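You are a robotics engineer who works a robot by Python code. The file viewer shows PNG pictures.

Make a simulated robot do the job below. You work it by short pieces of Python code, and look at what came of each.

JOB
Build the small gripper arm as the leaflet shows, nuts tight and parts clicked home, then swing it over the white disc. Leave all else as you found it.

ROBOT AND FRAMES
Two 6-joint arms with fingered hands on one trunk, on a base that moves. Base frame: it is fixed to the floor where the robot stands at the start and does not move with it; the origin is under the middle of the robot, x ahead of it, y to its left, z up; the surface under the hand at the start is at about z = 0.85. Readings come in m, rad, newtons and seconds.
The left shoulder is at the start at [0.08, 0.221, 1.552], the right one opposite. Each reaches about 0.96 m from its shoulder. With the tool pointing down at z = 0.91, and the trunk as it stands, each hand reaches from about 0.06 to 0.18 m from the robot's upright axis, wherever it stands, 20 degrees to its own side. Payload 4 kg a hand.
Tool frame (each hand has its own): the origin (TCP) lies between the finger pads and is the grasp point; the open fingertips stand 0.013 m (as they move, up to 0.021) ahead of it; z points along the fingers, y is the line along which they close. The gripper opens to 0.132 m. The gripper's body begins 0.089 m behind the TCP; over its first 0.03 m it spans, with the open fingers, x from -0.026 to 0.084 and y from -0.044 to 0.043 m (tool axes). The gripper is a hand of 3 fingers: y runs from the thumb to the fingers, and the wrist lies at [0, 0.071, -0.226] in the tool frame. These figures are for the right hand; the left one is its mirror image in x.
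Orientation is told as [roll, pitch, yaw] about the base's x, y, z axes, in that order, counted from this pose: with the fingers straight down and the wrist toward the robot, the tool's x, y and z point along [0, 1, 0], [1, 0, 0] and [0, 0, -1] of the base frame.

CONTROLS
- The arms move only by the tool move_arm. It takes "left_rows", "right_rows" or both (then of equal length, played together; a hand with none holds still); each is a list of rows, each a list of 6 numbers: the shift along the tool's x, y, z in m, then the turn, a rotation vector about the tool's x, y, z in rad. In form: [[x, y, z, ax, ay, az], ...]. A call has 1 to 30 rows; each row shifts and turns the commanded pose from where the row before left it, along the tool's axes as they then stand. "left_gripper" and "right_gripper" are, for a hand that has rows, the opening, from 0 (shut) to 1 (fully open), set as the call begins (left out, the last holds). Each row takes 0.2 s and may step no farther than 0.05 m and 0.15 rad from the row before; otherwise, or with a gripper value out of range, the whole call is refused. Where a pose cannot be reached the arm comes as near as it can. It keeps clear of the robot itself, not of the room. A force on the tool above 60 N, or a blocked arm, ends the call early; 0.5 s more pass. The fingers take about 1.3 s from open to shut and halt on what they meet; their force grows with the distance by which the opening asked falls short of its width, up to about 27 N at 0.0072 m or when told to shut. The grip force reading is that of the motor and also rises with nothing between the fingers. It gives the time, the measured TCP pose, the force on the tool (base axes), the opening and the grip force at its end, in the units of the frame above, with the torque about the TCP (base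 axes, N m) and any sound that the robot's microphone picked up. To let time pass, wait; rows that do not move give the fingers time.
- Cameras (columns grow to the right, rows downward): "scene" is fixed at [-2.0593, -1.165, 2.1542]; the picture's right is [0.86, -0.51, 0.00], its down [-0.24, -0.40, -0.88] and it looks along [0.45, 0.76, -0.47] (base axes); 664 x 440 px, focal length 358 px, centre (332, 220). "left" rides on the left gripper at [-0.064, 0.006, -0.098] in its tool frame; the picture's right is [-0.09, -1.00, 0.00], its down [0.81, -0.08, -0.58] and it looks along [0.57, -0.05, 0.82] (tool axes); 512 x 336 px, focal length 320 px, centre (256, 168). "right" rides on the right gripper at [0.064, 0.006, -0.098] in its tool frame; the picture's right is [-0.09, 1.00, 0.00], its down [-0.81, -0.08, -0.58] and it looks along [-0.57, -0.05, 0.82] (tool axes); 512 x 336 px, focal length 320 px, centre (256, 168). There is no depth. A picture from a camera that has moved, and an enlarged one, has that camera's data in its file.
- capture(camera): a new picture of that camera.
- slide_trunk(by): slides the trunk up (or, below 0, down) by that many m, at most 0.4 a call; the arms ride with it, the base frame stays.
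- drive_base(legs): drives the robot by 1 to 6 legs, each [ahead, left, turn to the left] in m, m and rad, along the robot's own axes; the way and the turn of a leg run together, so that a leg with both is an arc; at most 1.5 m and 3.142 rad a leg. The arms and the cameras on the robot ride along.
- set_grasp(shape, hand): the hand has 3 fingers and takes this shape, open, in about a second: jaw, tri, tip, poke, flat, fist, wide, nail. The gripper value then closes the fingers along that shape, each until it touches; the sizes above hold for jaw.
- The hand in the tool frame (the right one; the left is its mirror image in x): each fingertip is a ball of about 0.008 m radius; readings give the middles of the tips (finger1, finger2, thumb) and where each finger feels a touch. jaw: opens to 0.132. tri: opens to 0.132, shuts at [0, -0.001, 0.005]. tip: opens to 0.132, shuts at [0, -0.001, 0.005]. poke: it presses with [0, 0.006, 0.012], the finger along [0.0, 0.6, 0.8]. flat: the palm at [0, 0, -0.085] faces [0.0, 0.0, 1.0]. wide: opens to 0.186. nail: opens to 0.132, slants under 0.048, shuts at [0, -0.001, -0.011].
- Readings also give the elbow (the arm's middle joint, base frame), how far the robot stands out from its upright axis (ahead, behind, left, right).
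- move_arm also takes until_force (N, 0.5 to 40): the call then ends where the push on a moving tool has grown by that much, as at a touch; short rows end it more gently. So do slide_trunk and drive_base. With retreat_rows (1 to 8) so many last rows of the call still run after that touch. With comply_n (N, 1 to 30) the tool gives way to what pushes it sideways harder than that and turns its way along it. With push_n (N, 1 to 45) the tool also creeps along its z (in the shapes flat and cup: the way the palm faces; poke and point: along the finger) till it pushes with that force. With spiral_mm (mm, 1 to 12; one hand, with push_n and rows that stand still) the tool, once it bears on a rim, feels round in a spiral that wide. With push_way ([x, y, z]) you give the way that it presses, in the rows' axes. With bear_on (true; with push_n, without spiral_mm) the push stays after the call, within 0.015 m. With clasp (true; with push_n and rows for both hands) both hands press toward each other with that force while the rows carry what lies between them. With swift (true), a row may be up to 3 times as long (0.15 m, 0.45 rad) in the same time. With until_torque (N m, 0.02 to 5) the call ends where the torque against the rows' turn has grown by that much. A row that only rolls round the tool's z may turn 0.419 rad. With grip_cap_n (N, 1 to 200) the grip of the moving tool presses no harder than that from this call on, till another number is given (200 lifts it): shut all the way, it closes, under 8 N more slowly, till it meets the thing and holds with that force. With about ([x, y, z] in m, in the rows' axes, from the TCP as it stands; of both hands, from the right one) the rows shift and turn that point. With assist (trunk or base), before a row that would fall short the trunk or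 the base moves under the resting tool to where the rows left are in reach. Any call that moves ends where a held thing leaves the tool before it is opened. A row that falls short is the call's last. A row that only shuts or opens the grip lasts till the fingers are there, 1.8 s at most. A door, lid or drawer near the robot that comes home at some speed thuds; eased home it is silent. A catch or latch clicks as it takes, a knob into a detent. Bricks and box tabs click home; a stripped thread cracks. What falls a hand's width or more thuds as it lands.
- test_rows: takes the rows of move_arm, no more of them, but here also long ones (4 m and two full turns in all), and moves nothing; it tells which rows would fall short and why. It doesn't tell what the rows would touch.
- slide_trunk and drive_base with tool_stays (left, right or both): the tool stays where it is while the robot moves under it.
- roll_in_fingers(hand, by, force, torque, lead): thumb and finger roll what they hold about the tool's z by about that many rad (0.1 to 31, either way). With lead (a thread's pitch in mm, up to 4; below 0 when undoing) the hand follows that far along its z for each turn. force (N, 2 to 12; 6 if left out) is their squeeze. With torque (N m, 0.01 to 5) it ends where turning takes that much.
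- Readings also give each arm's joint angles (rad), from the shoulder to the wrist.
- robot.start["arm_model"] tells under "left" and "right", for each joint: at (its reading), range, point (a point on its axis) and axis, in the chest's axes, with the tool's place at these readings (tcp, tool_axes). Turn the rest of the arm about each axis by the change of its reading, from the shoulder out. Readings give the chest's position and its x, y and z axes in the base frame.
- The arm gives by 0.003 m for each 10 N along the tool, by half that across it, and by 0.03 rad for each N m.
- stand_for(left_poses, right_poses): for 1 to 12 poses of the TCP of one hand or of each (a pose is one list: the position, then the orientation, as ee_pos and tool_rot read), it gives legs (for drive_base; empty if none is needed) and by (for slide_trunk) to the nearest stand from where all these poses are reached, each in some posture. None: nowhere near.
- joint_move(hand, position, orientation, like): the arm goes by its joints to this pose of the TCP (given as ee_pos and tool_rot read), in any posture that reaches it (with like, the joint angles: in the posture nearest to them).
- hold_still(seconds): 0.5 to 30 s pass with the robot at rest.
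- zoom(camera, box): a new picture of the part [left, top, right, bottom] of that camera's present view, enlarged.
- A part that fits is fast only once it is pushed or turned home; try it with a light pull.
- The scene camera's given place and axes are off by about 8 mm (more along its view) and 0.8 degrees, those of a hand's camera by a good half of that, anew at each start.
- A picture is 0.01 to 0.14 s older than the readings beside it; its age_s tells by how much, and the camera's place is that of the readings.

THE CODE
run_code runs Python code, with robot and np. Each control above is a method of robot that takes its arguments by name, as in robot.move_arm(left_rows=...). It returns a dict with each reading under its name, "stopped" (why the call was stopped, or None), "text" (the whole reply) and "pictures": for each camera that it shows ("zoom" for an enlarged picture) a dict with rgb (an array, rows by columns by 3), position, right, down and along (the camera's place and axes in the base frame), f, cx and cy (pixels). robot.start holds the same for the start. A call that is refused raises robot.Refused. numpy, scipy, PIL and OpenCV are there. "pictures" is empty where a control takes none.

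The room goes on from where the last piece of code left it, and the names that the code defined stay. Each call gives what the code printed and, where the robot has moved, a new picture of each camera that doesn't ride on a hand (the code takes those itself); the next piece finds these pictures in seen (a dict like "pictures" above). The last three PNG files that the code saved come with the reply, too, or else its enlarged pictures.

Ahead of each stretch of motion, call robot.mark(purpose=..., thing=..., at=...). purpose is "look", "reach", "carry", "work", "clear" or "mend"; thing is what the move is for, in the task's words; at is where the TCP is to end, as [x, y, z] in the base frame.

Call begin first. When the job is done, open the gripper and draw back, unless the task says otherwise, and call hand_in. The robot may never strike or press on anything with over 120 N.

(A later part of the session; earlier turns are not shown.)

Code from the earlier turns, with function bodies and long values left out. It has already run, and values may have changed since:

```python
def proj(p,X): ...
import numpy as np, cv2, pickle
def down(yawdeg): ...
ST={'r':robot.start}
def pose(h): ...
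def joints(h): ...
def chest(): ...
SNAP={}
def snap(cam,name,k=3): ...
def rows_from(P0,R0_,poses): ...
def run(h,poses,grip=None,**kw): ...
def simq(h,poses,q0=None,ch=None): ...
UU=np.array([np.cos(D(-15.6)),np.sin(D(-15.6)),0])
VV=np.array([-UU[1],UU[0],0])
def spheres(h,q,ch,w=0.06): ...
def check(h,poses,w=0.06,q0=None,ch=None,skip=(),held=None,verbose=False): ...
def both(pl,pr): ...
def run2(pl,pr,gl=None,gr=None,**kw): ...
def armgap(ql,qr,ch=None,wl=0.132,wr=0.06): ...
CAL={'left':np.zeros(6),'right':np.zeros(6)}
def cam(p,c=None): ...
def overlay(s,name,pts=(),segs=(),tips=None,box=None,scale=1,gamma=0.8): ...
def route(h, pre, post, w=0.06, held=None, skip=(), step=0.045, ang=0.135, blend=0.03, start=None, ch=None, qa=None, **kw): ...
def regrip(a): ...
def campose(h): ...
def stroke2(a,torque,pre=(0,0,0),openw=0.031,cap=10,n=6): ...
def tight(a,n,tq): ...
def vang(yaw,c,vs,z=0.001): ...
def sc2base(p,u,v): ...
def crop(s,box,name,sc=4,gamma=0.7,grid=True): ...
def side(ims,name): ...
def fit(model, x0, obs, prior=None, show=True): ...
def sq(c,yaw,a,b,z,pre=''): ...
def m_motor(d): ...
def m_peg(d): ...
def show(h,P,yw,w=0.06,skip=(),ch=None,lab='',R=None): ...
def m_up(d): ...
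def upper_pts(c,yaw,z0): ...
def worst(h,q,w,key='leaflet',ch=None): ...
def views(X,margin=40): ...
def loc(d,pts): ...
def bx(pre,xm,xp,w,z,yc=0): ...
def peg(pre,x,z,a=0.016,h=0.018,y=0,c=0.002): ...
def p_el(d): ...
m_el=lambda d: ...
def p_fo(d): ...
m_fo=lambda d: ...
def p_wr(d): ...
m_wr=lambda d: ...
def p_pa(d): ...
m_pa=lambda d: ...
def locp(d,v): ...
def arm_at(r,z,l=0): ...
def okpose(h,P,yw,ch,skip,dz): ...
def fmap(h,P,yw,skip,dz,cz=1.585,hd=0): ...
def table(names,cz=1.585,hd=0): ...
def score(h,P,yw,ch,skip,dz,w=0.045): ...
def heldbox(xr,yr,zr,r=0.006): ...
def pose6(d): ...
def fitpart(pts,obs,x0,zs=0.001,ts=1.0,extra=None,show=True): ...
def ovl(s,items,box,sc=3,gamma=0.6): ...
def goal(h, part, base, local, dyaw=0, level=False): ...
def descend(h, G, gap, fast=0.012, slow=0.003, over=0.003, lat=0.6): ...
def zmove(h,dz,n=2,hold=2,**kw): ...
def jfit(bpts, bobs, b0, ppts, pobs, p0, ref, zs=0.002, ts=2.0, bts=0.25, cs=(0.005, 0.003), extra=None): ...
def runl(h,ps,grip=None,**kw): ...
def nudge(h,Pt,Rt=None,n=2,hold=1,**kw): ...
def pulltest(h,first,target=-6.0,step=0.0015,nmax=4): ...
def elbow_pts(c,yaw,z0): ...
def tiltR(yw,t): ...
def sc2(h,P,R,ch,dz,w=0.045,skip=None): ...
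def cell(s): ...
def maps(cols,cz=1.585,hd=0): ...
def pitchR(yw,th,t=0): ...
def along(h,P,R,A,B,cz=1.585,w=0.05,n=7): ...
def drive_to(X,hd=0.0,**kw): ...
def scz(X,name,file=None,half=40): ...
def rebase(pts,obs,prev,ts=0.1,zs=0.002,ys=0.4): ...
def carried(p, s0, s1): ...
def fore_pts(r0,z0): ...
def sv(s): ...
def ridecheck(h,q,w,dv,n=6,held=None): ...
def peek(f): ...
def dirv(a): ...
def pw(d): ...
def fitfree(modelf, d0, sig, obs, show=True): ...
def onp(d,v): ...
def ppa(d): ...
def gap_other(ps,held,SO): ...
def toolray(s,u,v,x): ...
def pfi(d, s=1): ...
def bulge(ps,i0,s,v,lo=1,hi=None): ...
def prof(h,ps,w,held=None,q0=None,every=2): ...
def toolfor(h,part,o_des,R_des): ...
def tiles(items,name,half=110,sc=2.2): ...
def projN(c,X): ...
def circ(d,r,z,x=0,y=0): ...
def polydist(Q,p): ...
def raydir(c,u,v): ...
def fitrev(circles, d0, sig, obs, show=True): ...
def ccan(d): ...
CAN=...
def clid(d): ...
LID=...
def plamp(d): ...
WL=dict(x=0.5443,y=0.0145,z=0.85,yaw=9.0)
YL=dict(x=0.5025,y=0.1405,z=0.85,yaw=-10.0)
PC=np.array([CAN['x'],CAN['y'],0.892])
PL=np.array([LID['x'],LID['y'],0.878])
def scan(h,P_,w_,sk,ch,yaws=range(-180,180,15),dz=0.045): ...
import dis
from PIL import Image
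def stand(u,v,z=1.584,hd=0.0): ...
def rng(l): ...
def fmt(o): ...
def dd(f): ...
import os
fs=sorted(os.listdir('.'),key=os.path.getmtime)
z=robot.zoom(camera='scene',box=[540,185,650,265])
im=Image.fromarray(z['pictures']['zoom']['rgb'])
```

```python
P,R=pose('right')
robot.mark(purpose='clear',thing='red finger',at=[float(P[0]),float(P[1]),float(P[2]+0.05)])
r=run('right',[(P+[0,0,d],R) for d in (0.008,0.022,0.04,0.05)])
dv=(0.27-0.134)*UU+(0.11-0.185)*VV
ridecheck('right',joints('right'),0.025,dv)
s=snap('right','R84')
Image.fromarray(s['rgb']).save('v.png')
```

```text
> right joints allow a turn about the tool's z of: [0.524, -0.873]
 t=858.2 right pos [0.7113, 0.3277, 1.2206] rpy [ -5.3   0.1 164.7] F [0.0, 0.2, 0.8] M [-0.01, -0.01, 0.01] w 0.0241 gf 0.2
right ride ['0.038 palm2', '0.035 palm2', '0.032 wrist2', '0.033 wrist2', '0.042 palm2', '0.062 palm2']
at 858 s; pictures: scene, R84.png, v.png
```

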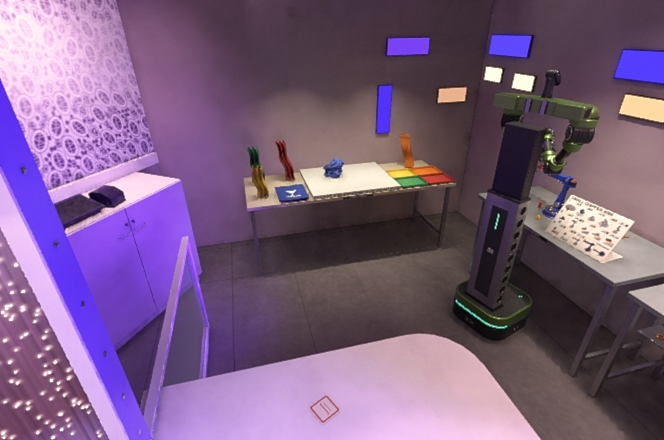

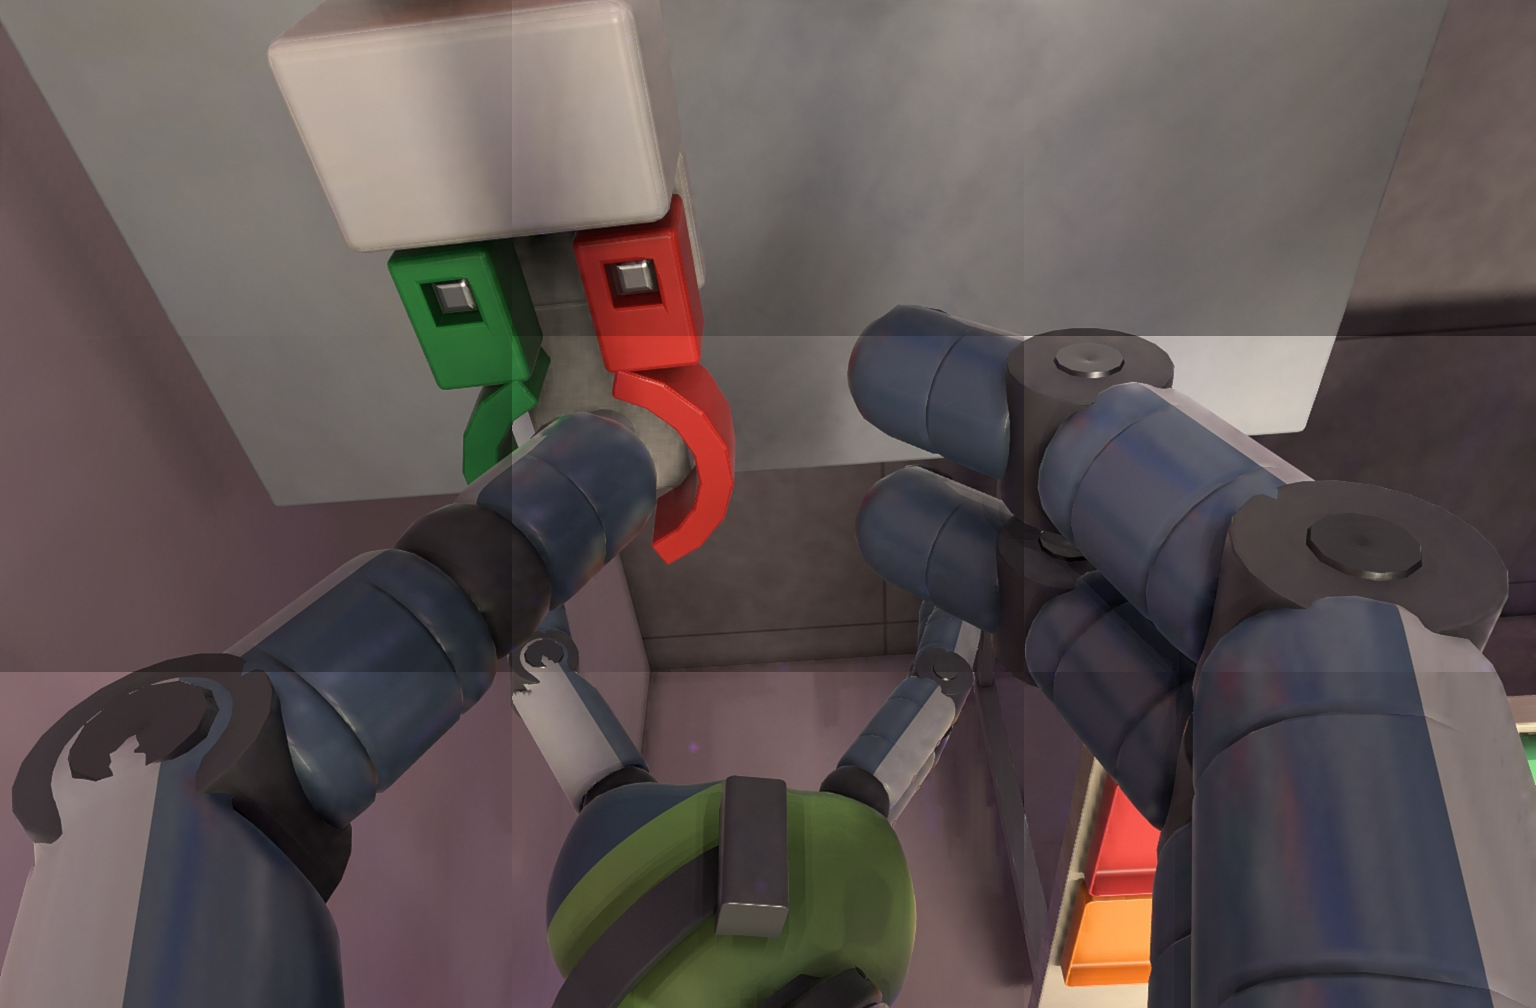

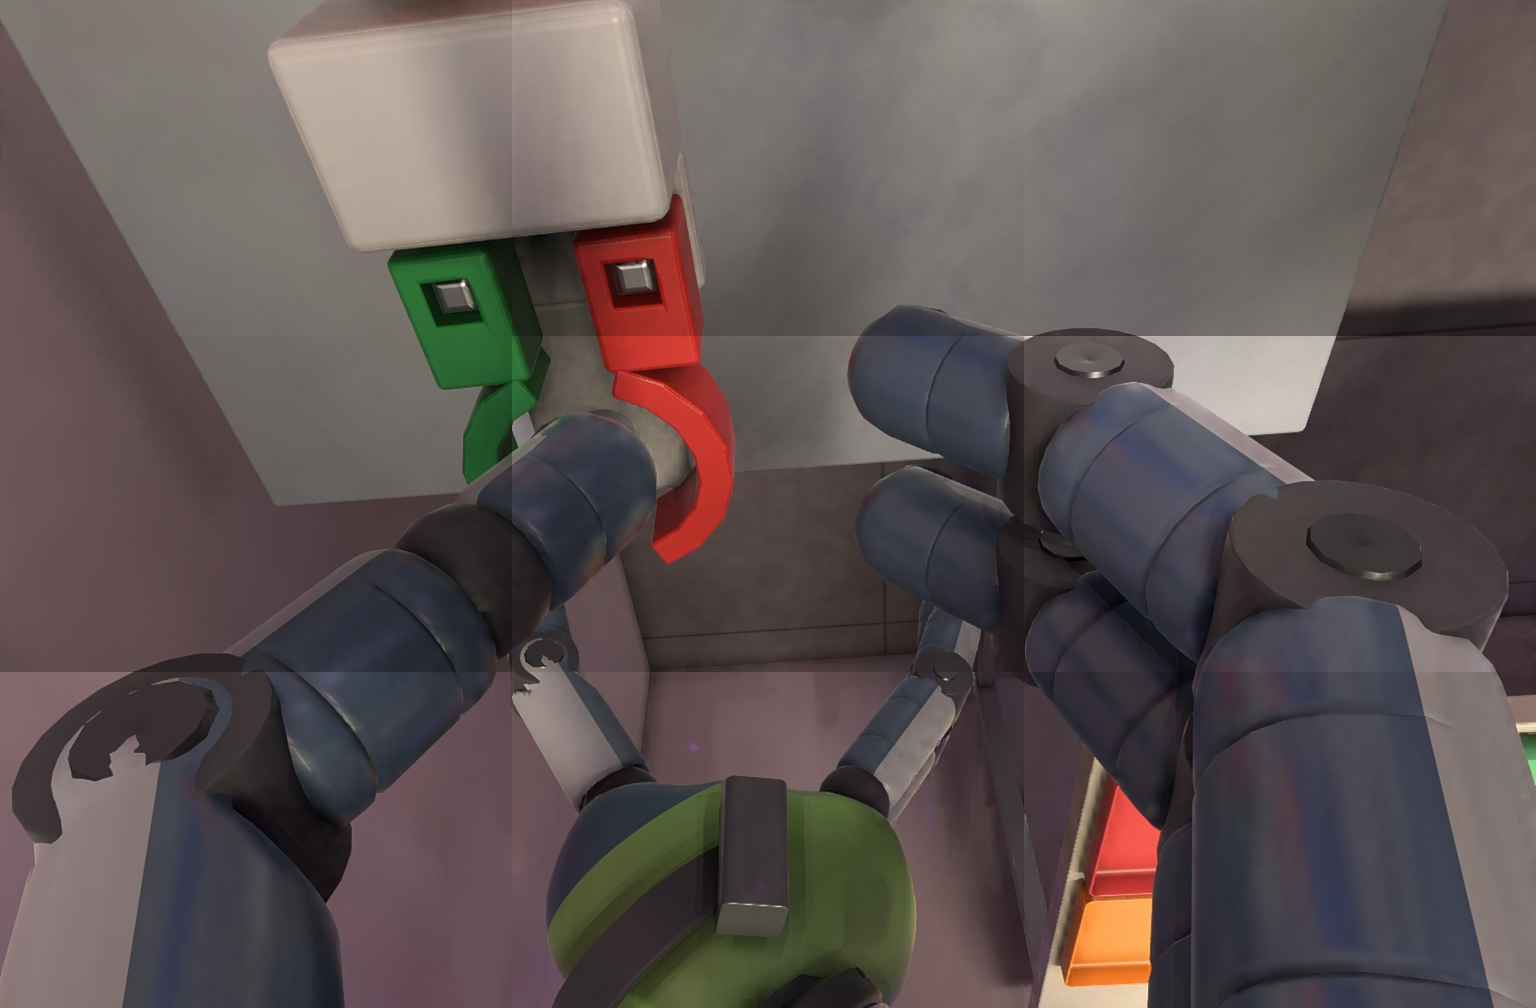

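```python
XA=0.27*UU+0.11*VV
P,R=pose('right')
robot.mark(purpose='reach',thing='grey can',at=[float(v) for v in PC])
r=drive_to(XA,tool_stays='left')
print(r['left_joint angles'],r['right_joint angles'])
```

```text
t=861.8 left pos [0.7738, 0.4753, 1.0809] rpy [  0.   -0.1 150.7] F [0.3, 0.2, -0.3] M [-0.01, 0.0, 0.03] w 0.132 gf 0.1
 t=861.8 right pos [0.8226, 0.2216, 1.2206] rpy [ -5.3   0.  164.7] F [0.2, 0.3, 0.4] M [0.01, 0.03, 0.03] w 0.0241 gf 0.0
base [0.2886 0.036  0.022 ] u,v [0.2683 0.1123] chest [0.2932, 0.037, 1.5848]
[0.613, 0.147, 0.0, 1.796, 0.625, -1.599, 2.131] [-0.806, 0.588, 0.0, 1.557, -0.572, -1.681, -2.22]
at 862 s; pictures: scene
```

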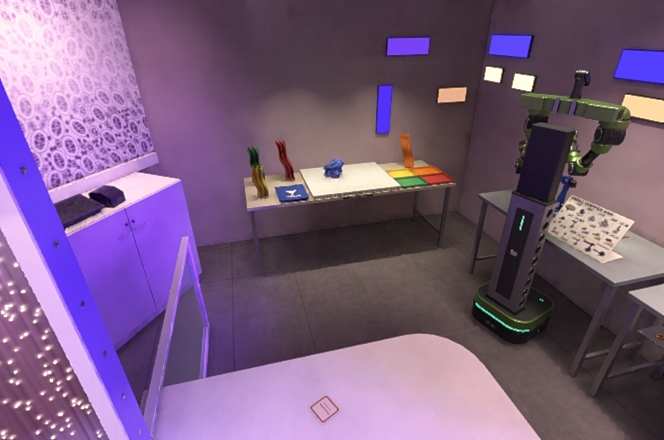

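```python
ims=[cv2.resize(SNAP[k]['rgb'],(512,336),interpolation=cv2.INTER_AREA) for k in ['L2','L3','L4','L5','L6','L7','L8','L9','L10','L11','L12','R3']]
Image.fromarray(np.vstack([np.hstack(ims[i:i+3]) for i in range(0,12,3)])).save('v.png')
for yw in (75,85,95): show('right',PC,yw,w=0.06,skip=('can',))
for yw in (30,40,50,60): show('left',PL,yw,w=0.05,skip=('lid',))
for yw in (30,40,50,60): show('left',PL+[0,0,0.06],yw,w=0.05,skip=('lid',))
```

```text
right 75 [ 0.73  -0.654  0.892] m0.33 c0.038 wall [ 0.84  0.69  0.    0.37 -0.83 -0.83 -1.63]
 right 85 [ 0.73  -0.654  0.892] m0.50 c0.040 wall [ 0.86  0.6   0.    0.54 -0.74 -0.77 -1.87]
 right 95 [ 0.73  -0.654  0.892] m0.60 c0.044 wall [ 0.87  0.55  0.    0.63 -0.64 -0.69 -2.12]
 left 30 [ 0.633 -0.195  0.878] m0.45 c0.051 leaflet [-0.92  0.61  0.    0.49  0.72 -1.29  1.15]
 left 40 [ 0.633 -0.195  0.878] m0.60 c0.038 leaflet [-0.92  0.52  0.    0.63  0.75 -1.24  1.32]
 left 50 [ 0.633 -0.195  0.878] m0.70 c0.028 leaflet [-0.93  0.46  0.    0.74  0.76 -1.16  1.48]
 left 60 [ 0.633 -0.195  0.878] m0.79 c0.020 leaflet [-0.93  0.41  0.    0.82  0.75 -1.06  1.64]
 left 30 [ 0.633 -0.195  0.938] m0.49 c0.051 leaflet [-0.92  0.46  0.    0.93  0.69 -1.52  1.35]
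 left 40 [ 0.633 -0.195  0.938] m0.58 c0.045 leaflet [-0.92  0.42  0.    1.    0.71 -1.43  1.5 ]
 left 50 [ 0.633 -0.195  0.938] m0.67 c0.041 leaflet [-0.93  0.37  0.    1.06  0.7  -1.34  1.65]
 left 60 [ 0.633 -0.195  0.938] m0.77 c0.036 leaflet [-0.93  0.33  0.    1.12  0.68 -1.24  1.81]
at 862 s; pictures: v.png
```

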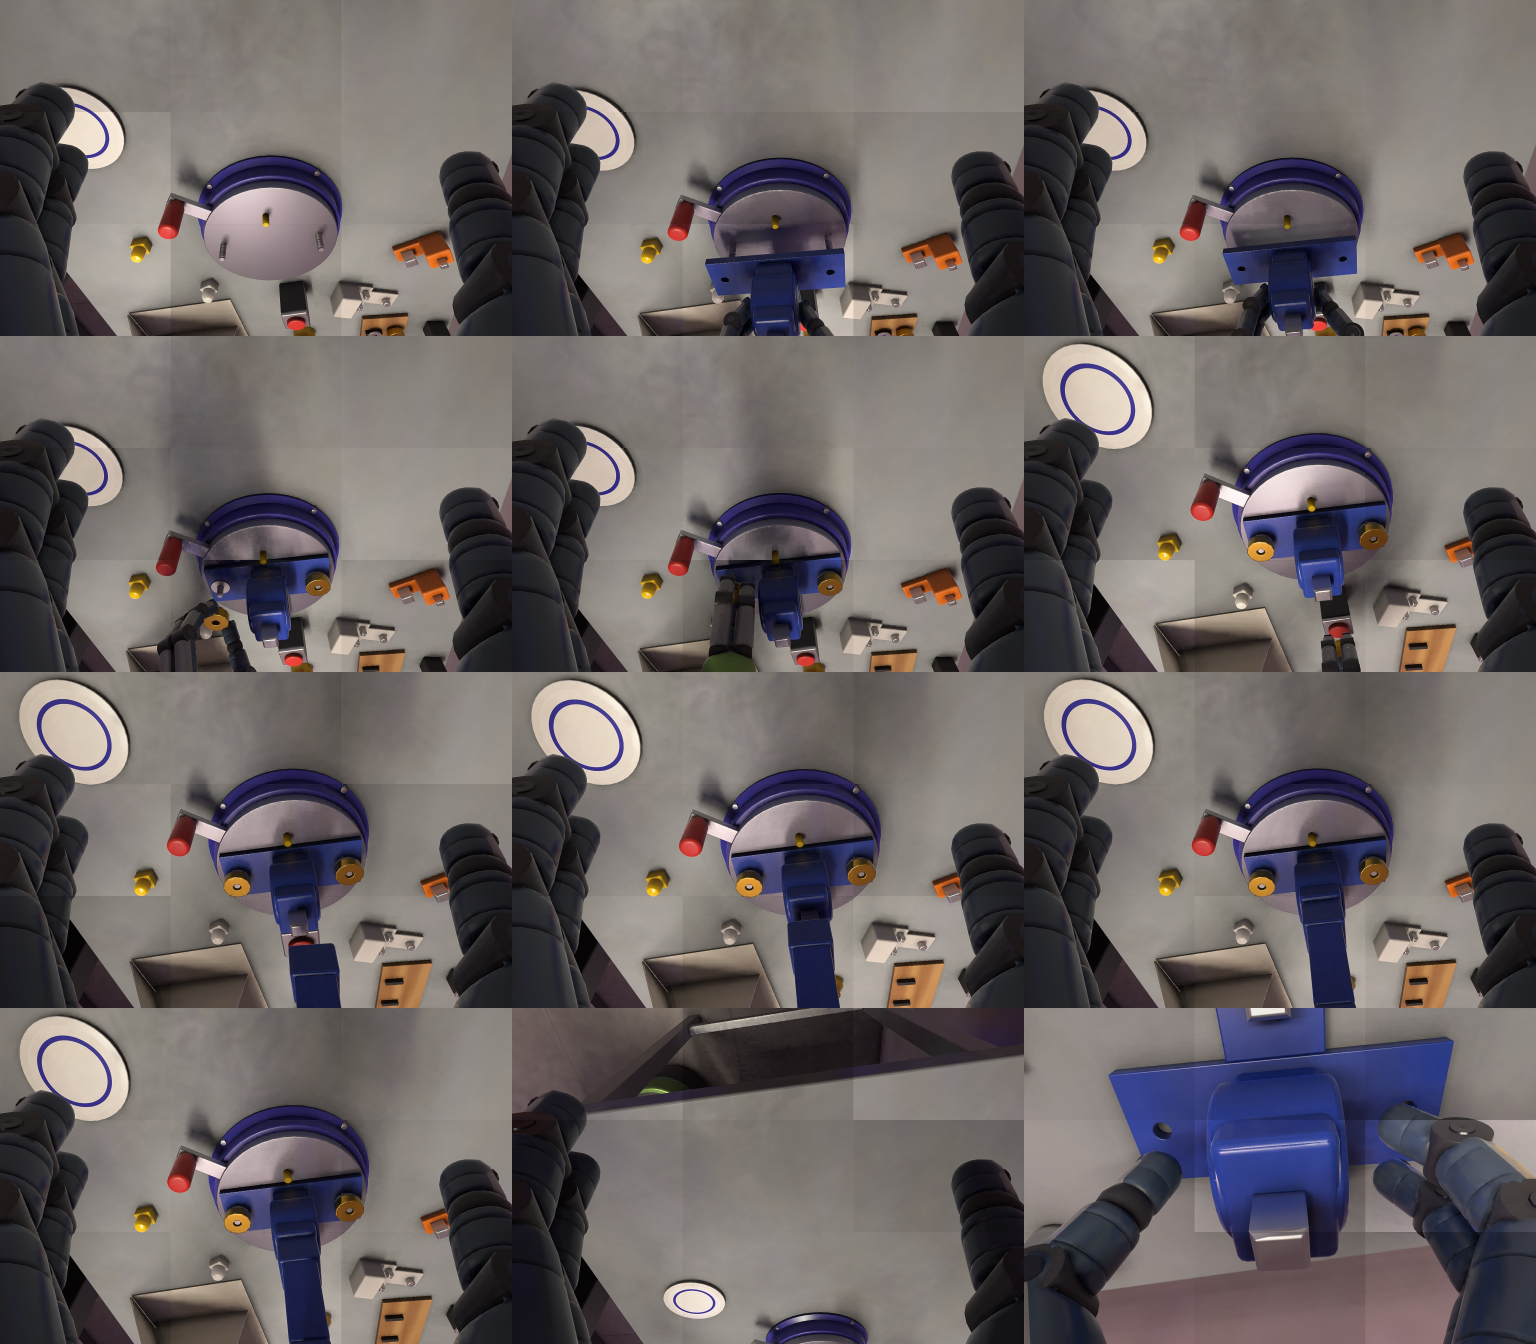

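```python
HC=(PC+[0,0,0.075],down(92)); HL=(PL+[0,0,0.06],down(40))
pr=route('right',[],[(HC[0]+[-0.005,0.01,0.03],HC[1]),HC],w=0.065)
qr=check('right',pr,w=0.065); prof('right',pr,0.065)
oth=np.vstack(spheres('right',qr,chest(),0.065))
pl=route('left',[],[(HL[0]+[0.0,0.0,0.04],HL[1]),HL],w=0.055,other=oth,cl=0.045,cp=0.04)
ql=check('left',pl,w=0.132); prof('left',pl,0.055)
print(np.array([p[0] for p in pl]))
def gaps(pl,pr,wl,wr):
    a,b=both(pl,pr); A=simq('left',a); B=simq('right',b)
    return np.round([armgap(x[0],y[0],wl=wl,wr=wr) for x,y in zip(A,B)],3)
print(gaps(pl,pr,0.1,0.065))
```

```text
right: 22 rows, ikerr 0.0000, margin 0.24 @4, clear 0.042 leaflet @15, dq 0.17
0:0.055fore 2:0.050elbo 4:0.054leaf 6:0.050leaf 8:0.050leaf 10:0.048leaf 12:0.043leaf 14:0.042leaf 16:0.044leaf 18:0.054wall 20:0.043wall
left: 20 rows, ikerr 0.0000, margin 0.18 @10, clear 0.028 green2 @4, dq 0.16
0:0.040gree 2:0.034palm 4:0.039gree 6:0.044palm 8:0.051wris 10:0.043elbo 12:0.036smot 14:0.040smot 16:0.045smot 18:0.045leaf
[[ 0.7924  0.4613  1.0809]
 [ 0.8203  0.4334  1.0823]
 [ 0.8426  0.3984  1.085 ]
 [ 0.858   0.3577  1.0884]
 [ 0.8656  0.3148  1.0916]
 [ 0.8661  0.2711  1.094 ]
 [ 0.8605  0.2278  1.0955]
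 [ 0.8494  0.1855  1.0959]
 [ 0.8338  0.1446  1.0951]
 [ 0.8146  0.1053  1.0927]
 [ 0.793   0.0675  1.0885]
 [ 0.77    0.0309  1.0821]
 [ 0.7467 -0.0051  1.073 ]
 [ 0.724  -0.0405  1.061 ]
 [ 0.7026 -0.0757  1.0461]
 [ 0.6825 -0.1104  1.0288]
 [ 0.663  -0.1446  1.0095]
 [ 0.6438 -0.1776  0.9882]
 [ 0.6335 -0.1948  0.9577]
 [ 0.6334 -0.195   0.938 ]]
[0.164 0.171 0.179 0.187 0.197 0.198 0.189 0.178 0.168 0.162 0.158 0.155 0.157 0.149 0.133 0.116 0.1   0.092 0.095 0.104 0.113 0.117]
at 862 s; pictures: none, as the robot has not moved
```

```python
pl=route('left',[],[(HL[0]+[0.0,0.0,0.04],HL[1]),HL],w=0.07,other=oth,cl=0.05,cp=0.05)
ql=check('left',pl,w=0.132); prof('left',pl,0.055)
print(gaps(pl,pr,0.1,0.065).min(),len(pl),len(pr))
a,b=both(pl,pr)
print(robot.test_rows(left_rows=rows_from(*pose('left'),a),right_rows=rows_from(*pose('right'),b))['text'][:400])
```

```text
left: 21 rows, ikerr 0.0000, margin 0.15 @9, clear 0.042 green2 @5, dq 0.16
0:0.054red2 2:0.050gree 4:0.045gree 6:0.050palm 8:0.051wris 10:0.060elbo 12:0.044smot 14:0.048elbo 16:0.048smot 18:0.051leaf 20:0.045leaf
0.097 21 22
every row is in reach
left fingertips at the last pose, as now bent (base frame): [[0.699, -0.158, 0.933], [0.683, -0.139, 0.933], [0.577, -0.244, 0.934]]
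right fingertips at the last pose, as now bent (base frame): [[0.718, -0.635, 0.96], [0.742, -0.634, 0.961], [0.732, -0.677, 0.962]]
at 862 s; pictures: scene
```

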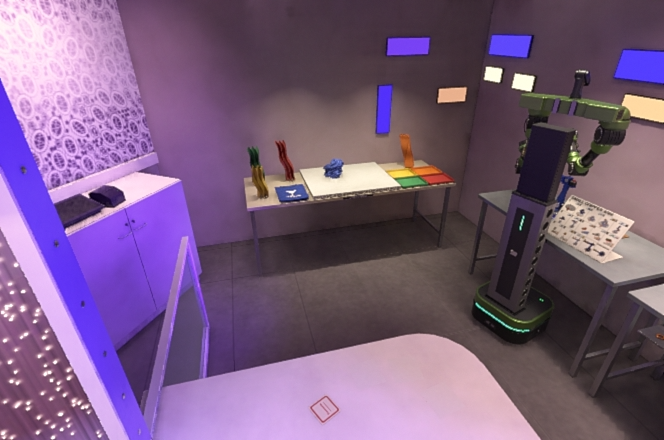

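```python
robot.mark(purpose='reach',thing='grey can and brass lid',at=[float(v) for v in PC])
r=run2(pl,pr,gl=0.052/0.132,gr=0.064/0.132)
snap('right','R85'); snap('left','L13')
def ovr(s,items,name,box=None,scale=1,tips=None):
    segs=[]
    for f,d in items:
        o,Rm=pose6(d)
        for k,(r_,z_) in f(d).items():
            segs.append([o+Rm@np.array([r_*np.cos(t),r_*np.sin(t),z_]) for t in np.linspace(0,2*np.pi,60)])
    overlay(s,name,segs=segs,box=box,scale=scale,tips=tips)
print(ccan(CAN),clid(LID))
ovr('R85',[(ccan,dict(CAN,yaw=0))],'a.png'); ovr('L13',[(clid,dict(LID,yaw=0))],'b.png')
```

```text
> left joints allow a turn about the tool's z of: [1.047, -1.222]
  > right joints allow a turn about the tool's z of: [1.047, -0.524]
 t=867.8 left pos [0.6355, -0.1946, 0.9362] rpy [ 0.  -0.1 40. ] F [-0.5, 0.1, 0.3] M [0.01, 0.05, 0.02] w 0.0519 gf 0.0
 t=867.8 right pos [0.7333, -0.6577, 0.9656] rpy [-0.2 -0.2 92.1] F [0.4, 0.8, -0.2] M [0.04, 0.0, 0.02] w 0.064 gf 0.0
{'b': (np.float64(0.01866752401617274), 0), 's': (np.float64(0.01866752401617274), np.float64(0.05009236315261345)), 't': (np.float64(0.014926155284449646), np.float64(0.058448377360110076))} {'b': (np.float64(0.02063445152689918), 0), 's': (np.float64(0.02063445152689918), np.float64(0.009668853292515617)), 't': (np.float64(0.012854073399438256), np.float64(0.02772414927286889))}
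at 868 s; pictures: scene, L13.png, a.png, b.png
```

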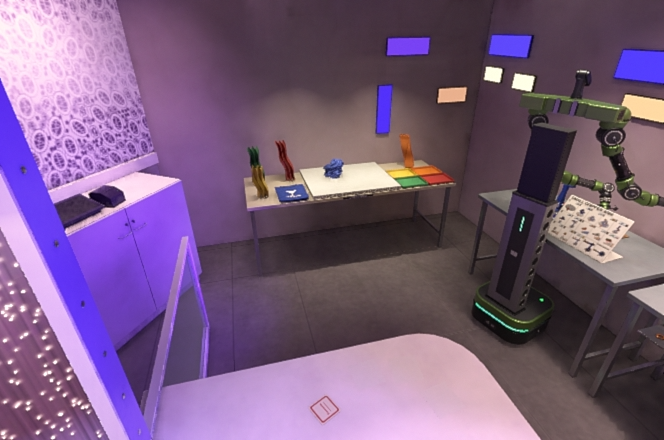

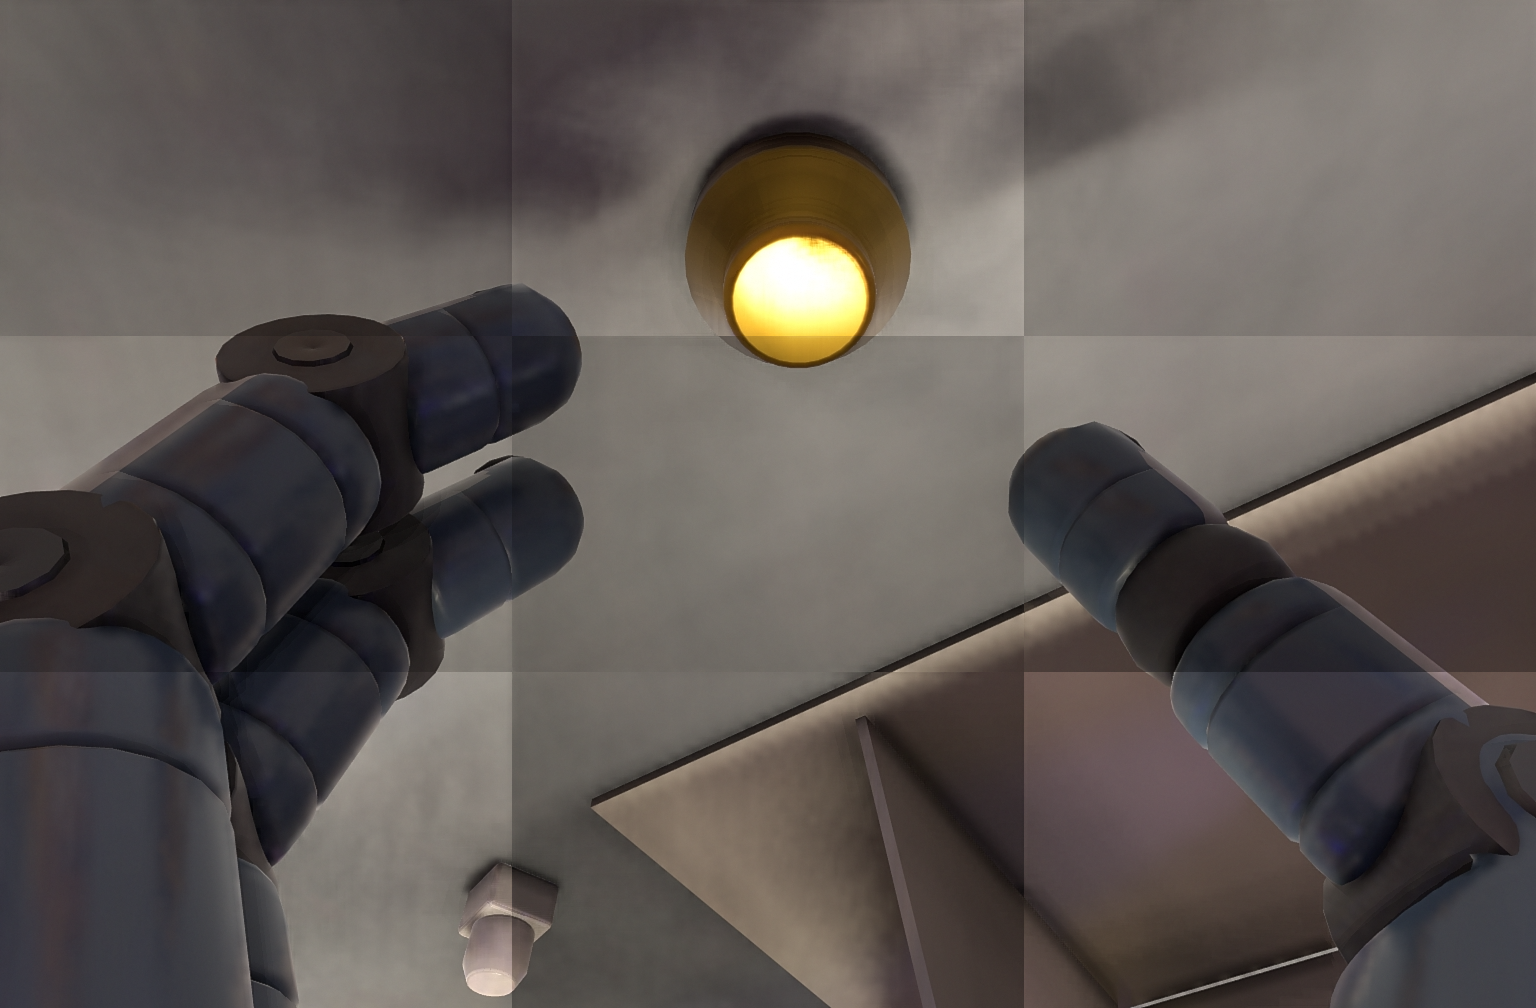

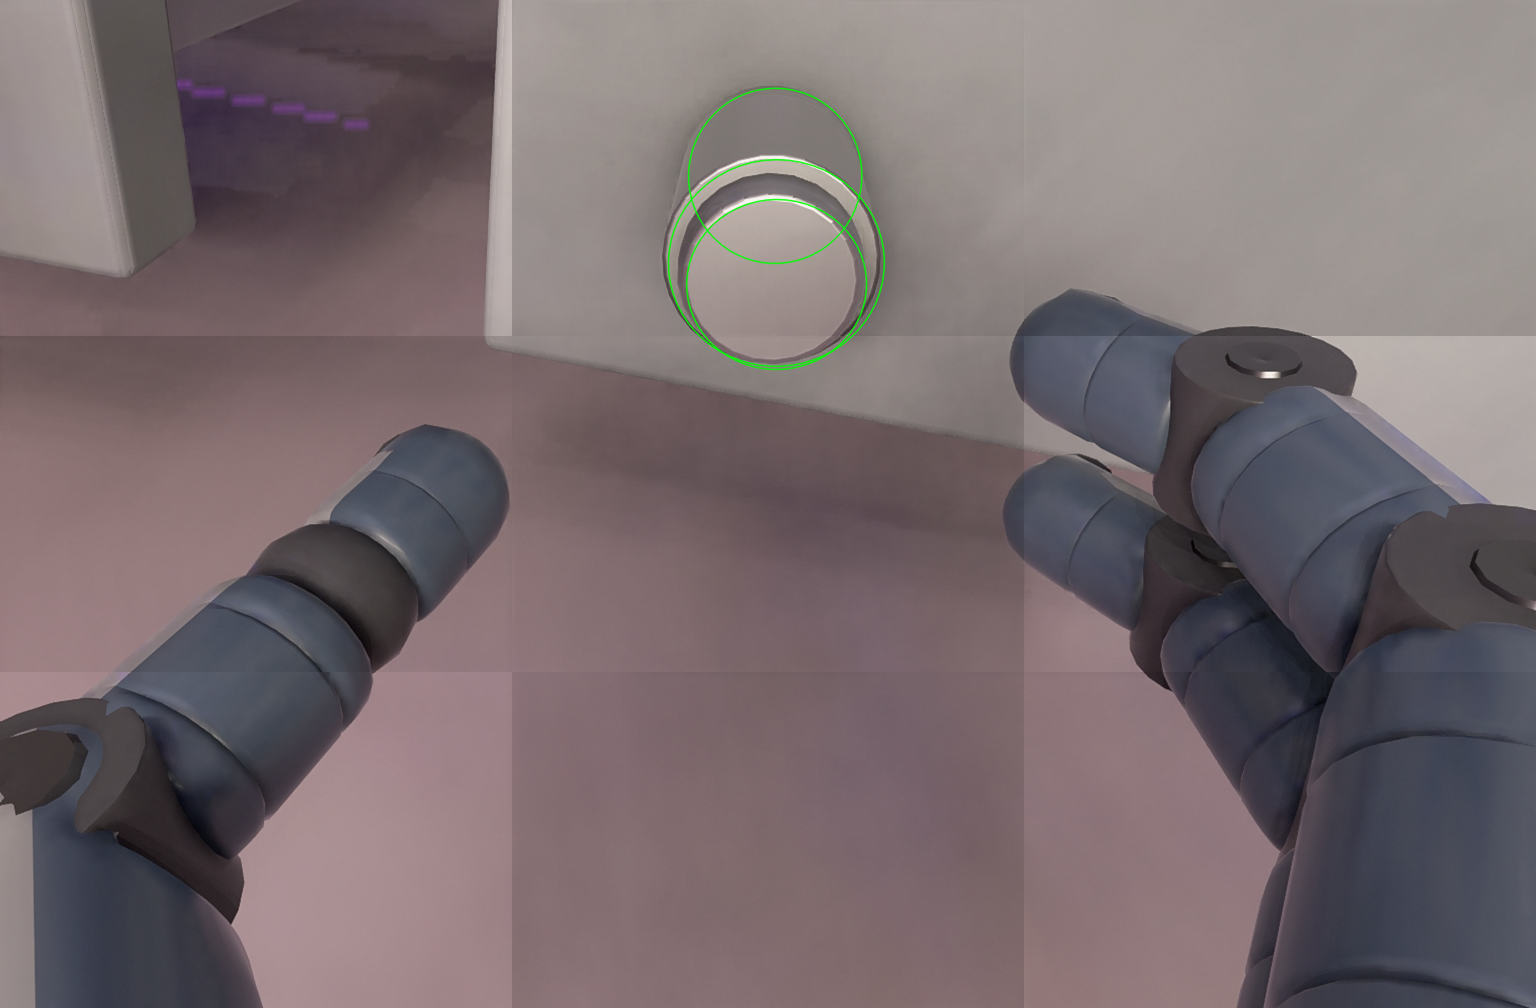

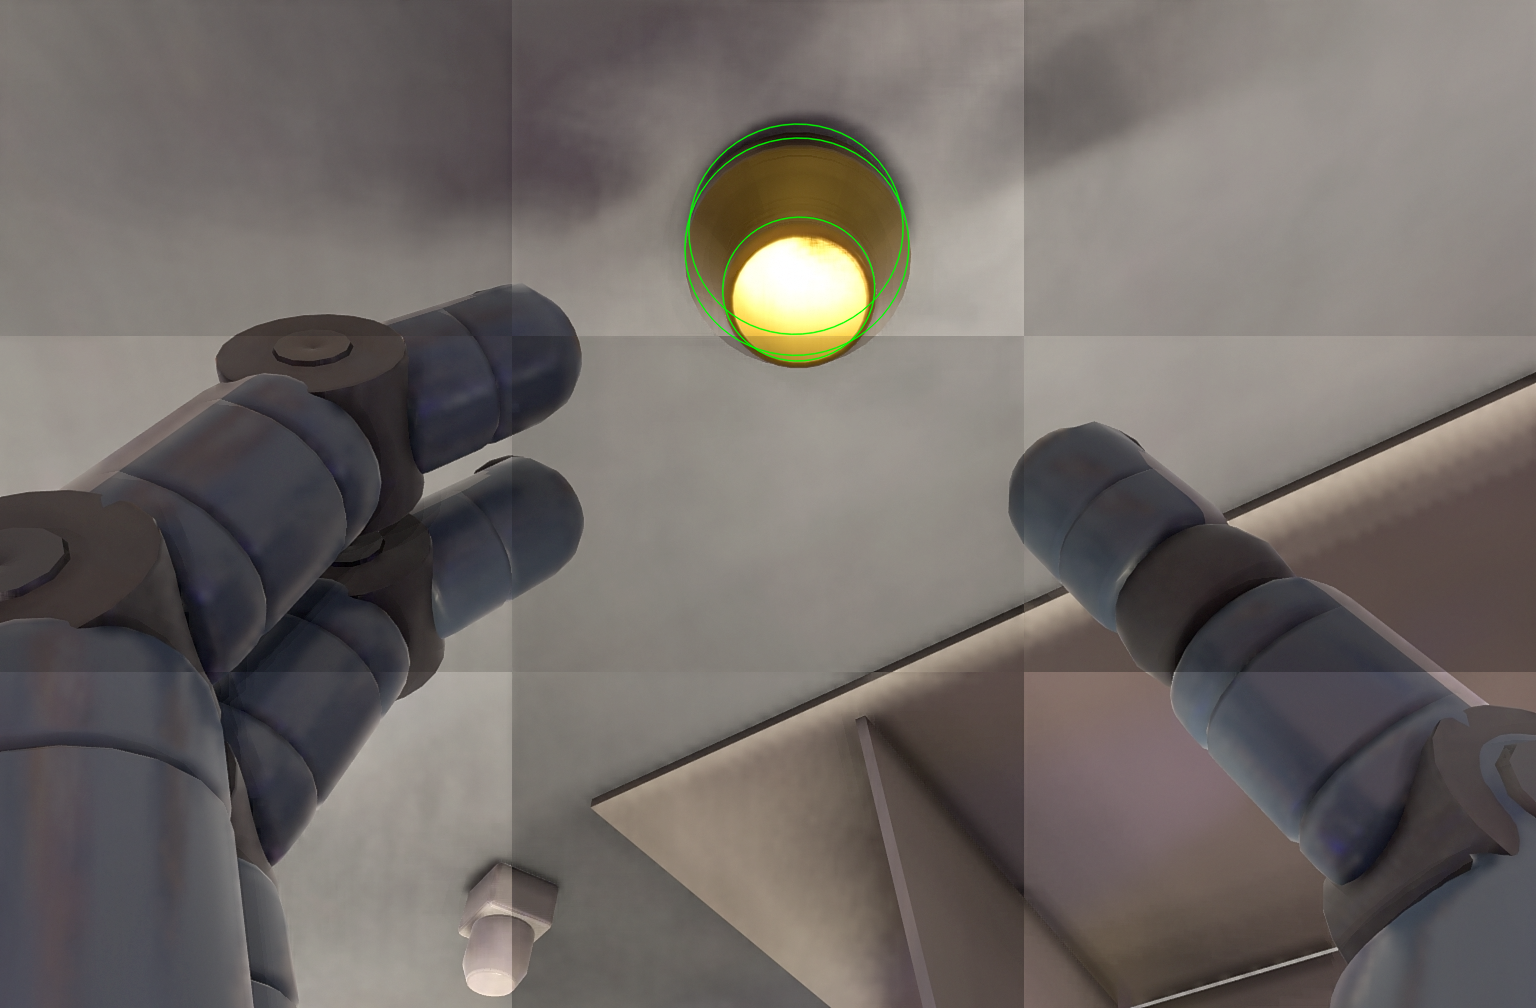

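```python
X=np.array([0.6334,-0.195,0.865])
v=views(X); print(v)
T=[]
for s in SNAP:
    p=cam(s)
    d=X-p['position']; 
    if d@p['along']<=0: continue
    u=proj(p,X); H,W=p['rgb'].shape[:2]
    if 30<u[0]<W-30 and 30<u[1]<H-30:
        el=np.degrees(np.arcsin(-d[2]/np.linalg.norm(d))); T.append((s,np.round(u),round(el),round(p['f']*0.04/np.linalg.norm(d))))
print(T)
```

```text
[('R0', 652, 315, np.float64(0.32)), ('L1', 1324, 702, np.float64(0.54)), ('S0', 856, 417, np.float64(1.04)), ('SL', 704, 478, np.float64(0.59)), ('R11', 789, 870, np.float64(0.27)), ('R16', 44, 315, np.float64(0.2)), ('L7', 958, 957, np.float64(0.59)), ('L8', 956, 952, np.float64(0.59)), ('L9', 959, 951, np.float64(0.59)), ('L10', 960, 950, np.float64(0.59)), ('L11', 959, 953, np.float64(0.59)), ('L13', 797, 268, np.float64(0.18))]
[('R0', array([652., 316.]), 65, 123), ('L1', array([1324.,  702.]), 55, 63), ('S0', array([857., 417.]), 24, 31), ('SL', array([705., 478.]), 24, 55), ('R11', array([789., 870.]), 34, 137), ('R16', array([ 44., 315.]), 47, 158), ('L7', array([959., 957.]), 29, 61), ('L8', array([957., 953.]), 29, 61), ('L9', array([960., 952.]), 29, 61), ('L10', array([960., 951.]), 29, 61), ('L11', array([960., 953.]), 29, 61), ('L13', array([798., 268.]), 69, 217)]
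at 868 s; pictures: none, as the robot has not moved
```

```python
def cr(s,u,v,half,sc,g=0.6):
    im=SNAP[s]['rgb']; u=int(u);v=int(v)
    pad=cv2.copyMakeBorder(im,half,half,half,half,cv2.BORDER_CONSTANT)
    t=pad[v:v+2*half,u:u+2*half]; t=(255*(t/255.)**g).astype(np.uint8)
    return cv2.resize(t,None,fx=sc,fy=sc,interpolation=cv2.INTER_CUBIC)
Image.fromarray(np.hstack([cr('R11',789,870,100,3.5),cr('L13',798,255,140,2.5)])).save('v.png')
```

```text
at 868 s; pictures: v.png
```

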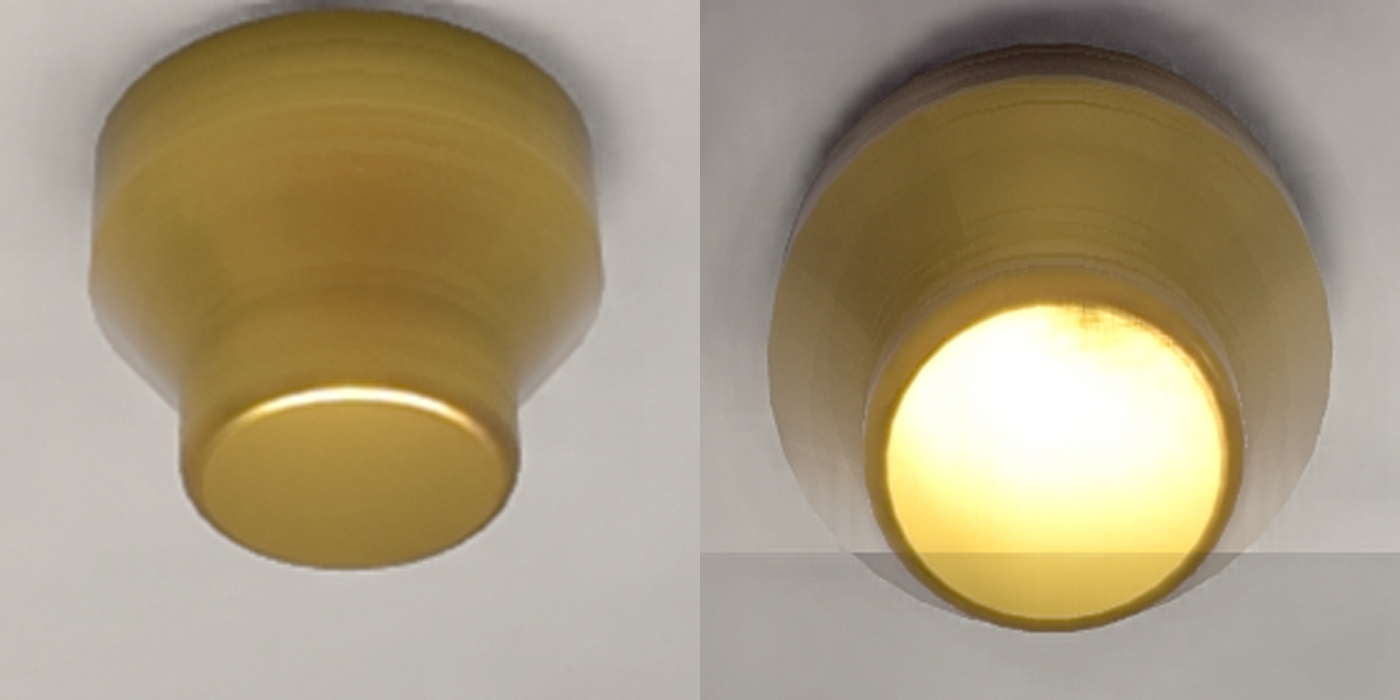

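```python
def clid2(d): return {'b':(d['r1'],0),'s':(d['r1'],d['z1']),'k':(d['r2'],d['zk']),'t':(d['r3'],d['z2'])}
def mko(s,o,sc,L): return [(s,k,o[0]+u/sc,o[1]+v/sc) for k,pts in L.items() for u,v in pts]
obsl=mko('R11',(689,770),3.5,{'b':[(350,8),(230,27),(470,28)],'s':[(350,110),(220,128),(480,130),(90,280),(603,275)],'k':[(350,282),(250,305),(450,305)],'t':[(352,394),(200,485),(502,482),(350,569)],'side:k':[(182,430),(520,430)],'side:s':[(93,200),(598,200)]})
obsl13=mko('L13',(658-700/2.5,115),2.5,{'b':[(1050,43)],'s':[(1050,76),(768,350),(1333,350),(850,155),(1250,157)],'t':[(1055,303),(886,460),(1228,460),(1055,620)],'side:k':[(864,440),(1244,440)]})
d0=dict(x=0.6334,y=-0.195,z=0.85,yaw=0,ta=0,tb=0,r1=0.0206,z1=0.01,r2=0.013,zk=0.02,r3=0.012,z2=0.03)
sg=dict(x=0.01,y=0.01,z=0.0003,r1=0.002,z1=0.004,r2=0.002,zk=0.004,r3=0.002,z2=0.004)
l1=fitrev(clid2,d0,sg,obsl); l2=fitrev(clid2,d0,sg,obsl13); l3=fitrev(clid2,d0,dict(sg,z=0.003),obsl+obsl13)
Image.fromarray(np.hstack([cr('R85',773,228,160,4)])).save('v.png')
```

```text
{'x': '0.6355(0.0005)', 'y': '-0.1954(0.0002)', 'z': '0.8500(0.0003)', 'r1': '0.0203(0.0001)', 'z1': '0.0094(0.0003)', 'r2': '0.0128(0.0002)', 'zk': '0.0194(0.0003)', 'r3': '0.0113(0.0002)', 'z2': '0.0276(0.0003)'}
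  res [ 0.  -0.1  0.  -0.4  0.5  0.   0.2 -0.   0.6 -0.2 -0.4  0.3 -0.1 -0.2  0.3 -0.2  0.3 -0.1 -0.1]
{'x': '0.6325(0.0002)', 'y': '-0.1943(0.0002)', 'z': '0.8500(0.0003)', 'r1': '0.0208(0.0002)', 'z1': '0.0090(0.0008)', 'r2': '0.0128(0.0001)', 'zk': '0.0199(0.0040)', 'r3': '0.0114(0.0001)', 'z2': '0.0276(0.0007)'}
  res [-0.1  0.  -0.3  0.4  1.1 -1.  -0.3 -0.5  1.5 -0.5  0.6 -0.6]
{'x': '0.6320(0.0001)', 'y': '-0.1941(0.0001)', 'z': '0.8474(0.0002)', 'r1': '0.0208(0.0001)', 'z1': '0.0095(0.0003)', 'r2': '0.0130(0.0001)', 'zk': '0.0194(0.0003)', 'r3': '0.0116(0.0001)', 'z2': '0.0281(0.0003)'}
  res [ 0.2 -0.4  0.6 -0.4  0.1  0.4 -1.7  0.4  0.6 -0.7  0.1  1.1 -1.7  0.7 -0.9 -1.4  1.5 -1.9  0.4 -0.9 -0.1  1.5  0.6  1.9 -1.4 -2.2  0.4  0.6  1.1  1.5 -1.5]
at 868 s; pictures: v.png
```

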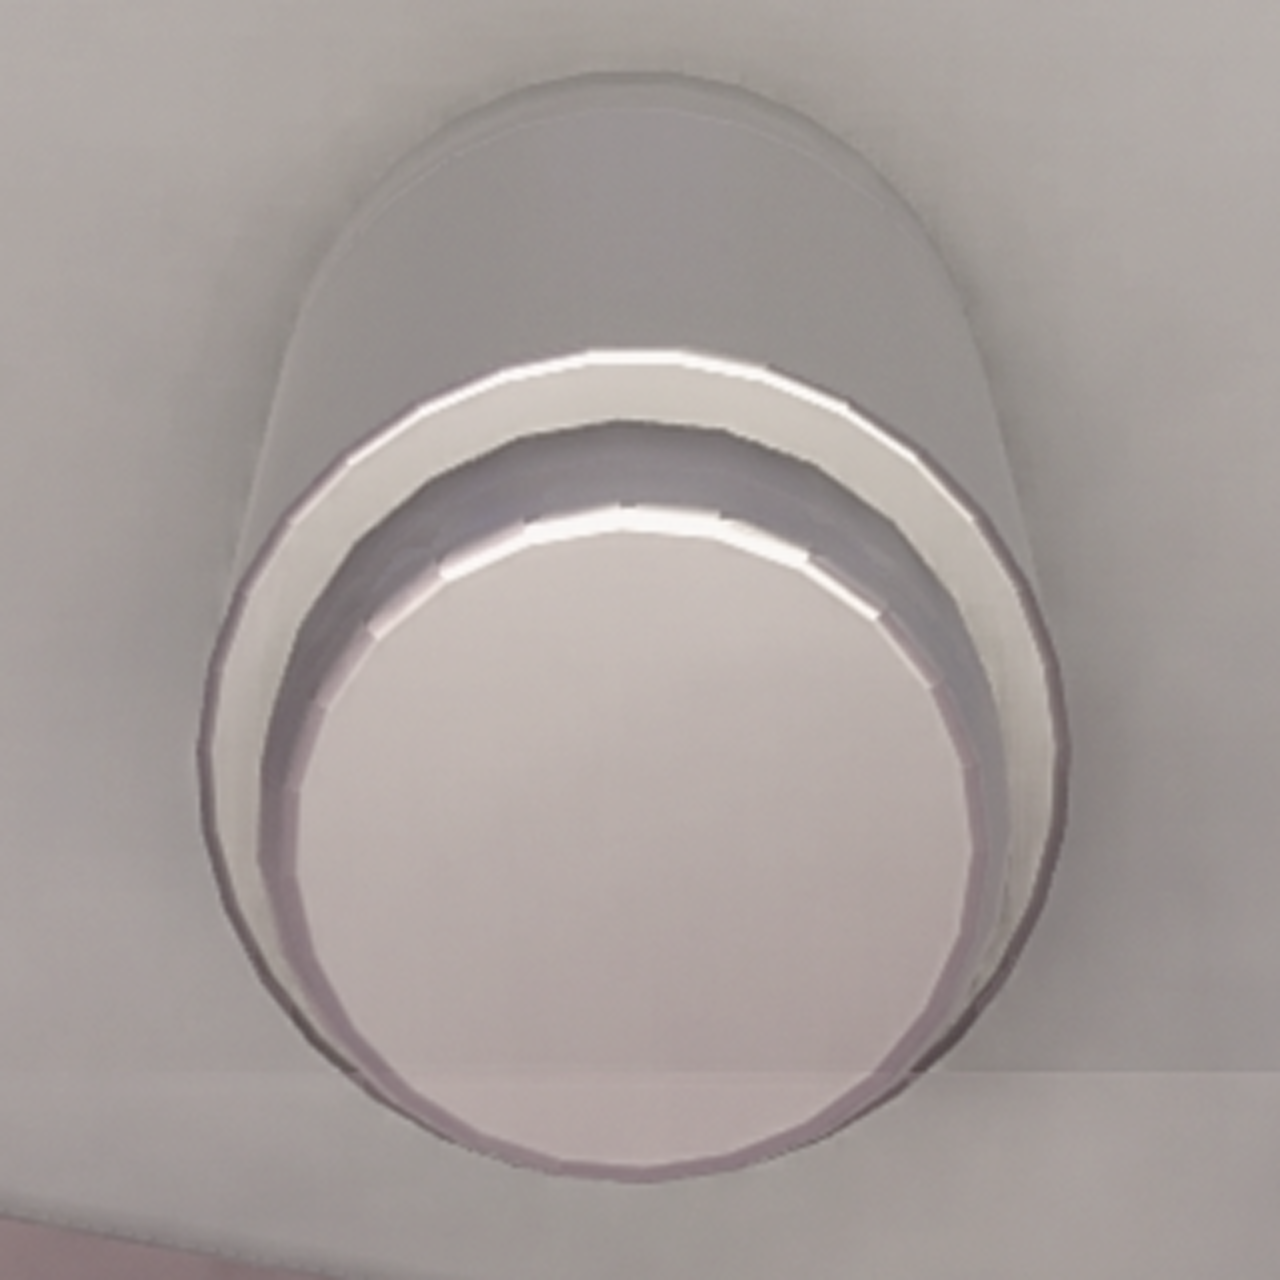

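```python
def ccan2(d): return {'b':(d['r1'],0),'s':(d['r1'],d['z1']-0.0007),'k':(d['r2'],d['z1']),'u':(d['r2'],d['z2']-0.0015),'t':(d['r3'],d['z2'])}
obsc=mko('R85',(613,68),4,{'b':[(635,71),(520,92),(750,92)],'s':[(197,750),(1070,750),(635,348),(420,407),(850,402)],'k':[(635,420),(420,487),(815,463)],'u':[(259,850),(1008,840),(635,505),(635,1183)],'t':[(297,860),(972,850),(635,531),(635,1166)],'side:b':[(268,440),(1005,440)]})
d0=dict(x=0.7302,y=-0.654,z=0.85,yaw=0,ta=0,tb=0,r1=0.0187,z1=0.051,r2=0.015,r3=0.0135,z2=0.06)
c1=fitrev(ccan2,d0,dict(x=0.01,y=0.01,z=0.0005,r1=0.002,z1=0.004,r2=0.002,r3=0.002,z2=0.004),obsc)
# left camera check against its own fingertips
overlay('L13','b.png',tips=ST['r']['left_fingertips'],box=(400,200,1250,700),scale=1.6)
print(ST['r']['left_fingertips'],CAL)
```

```text
{'x': '0.7304(0.0003)', 'y': '-0.6548(0.0001)', 'z': '0.8500(0.0005)', 'r1': '0.0190(0.0001)', 'z1': '0.0497(0.0006)', 'r2': '0.0159(0.0001)', 'r3': '0.0142(0.0001)', 'z2': '0.0578(0.0006)'}
  res [ 0.2 -0.3 -0.1  1.3  0.9 -0.9 -1.7 -0.6  1.2  1.1  1.7  0.1 -0.5 -7.6 -1.3  0.3  0.2 -0.1 -0.6  0.4  1.4]
[[-0.0119, 0.0342, 0.005], [0.0117, 0.034, 0.0043], [0.0002, -0.0351, 0.0043]] {'left': array([-0.0061,  0.0002, -0.0053,  0.0014,  0.0021,  0.0048]), 'right': array([ 0.0041, -0.0071,  0.0028,  0.0028,  0.0024,  0.0006])}
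at 868 s; pictures: b.png
```

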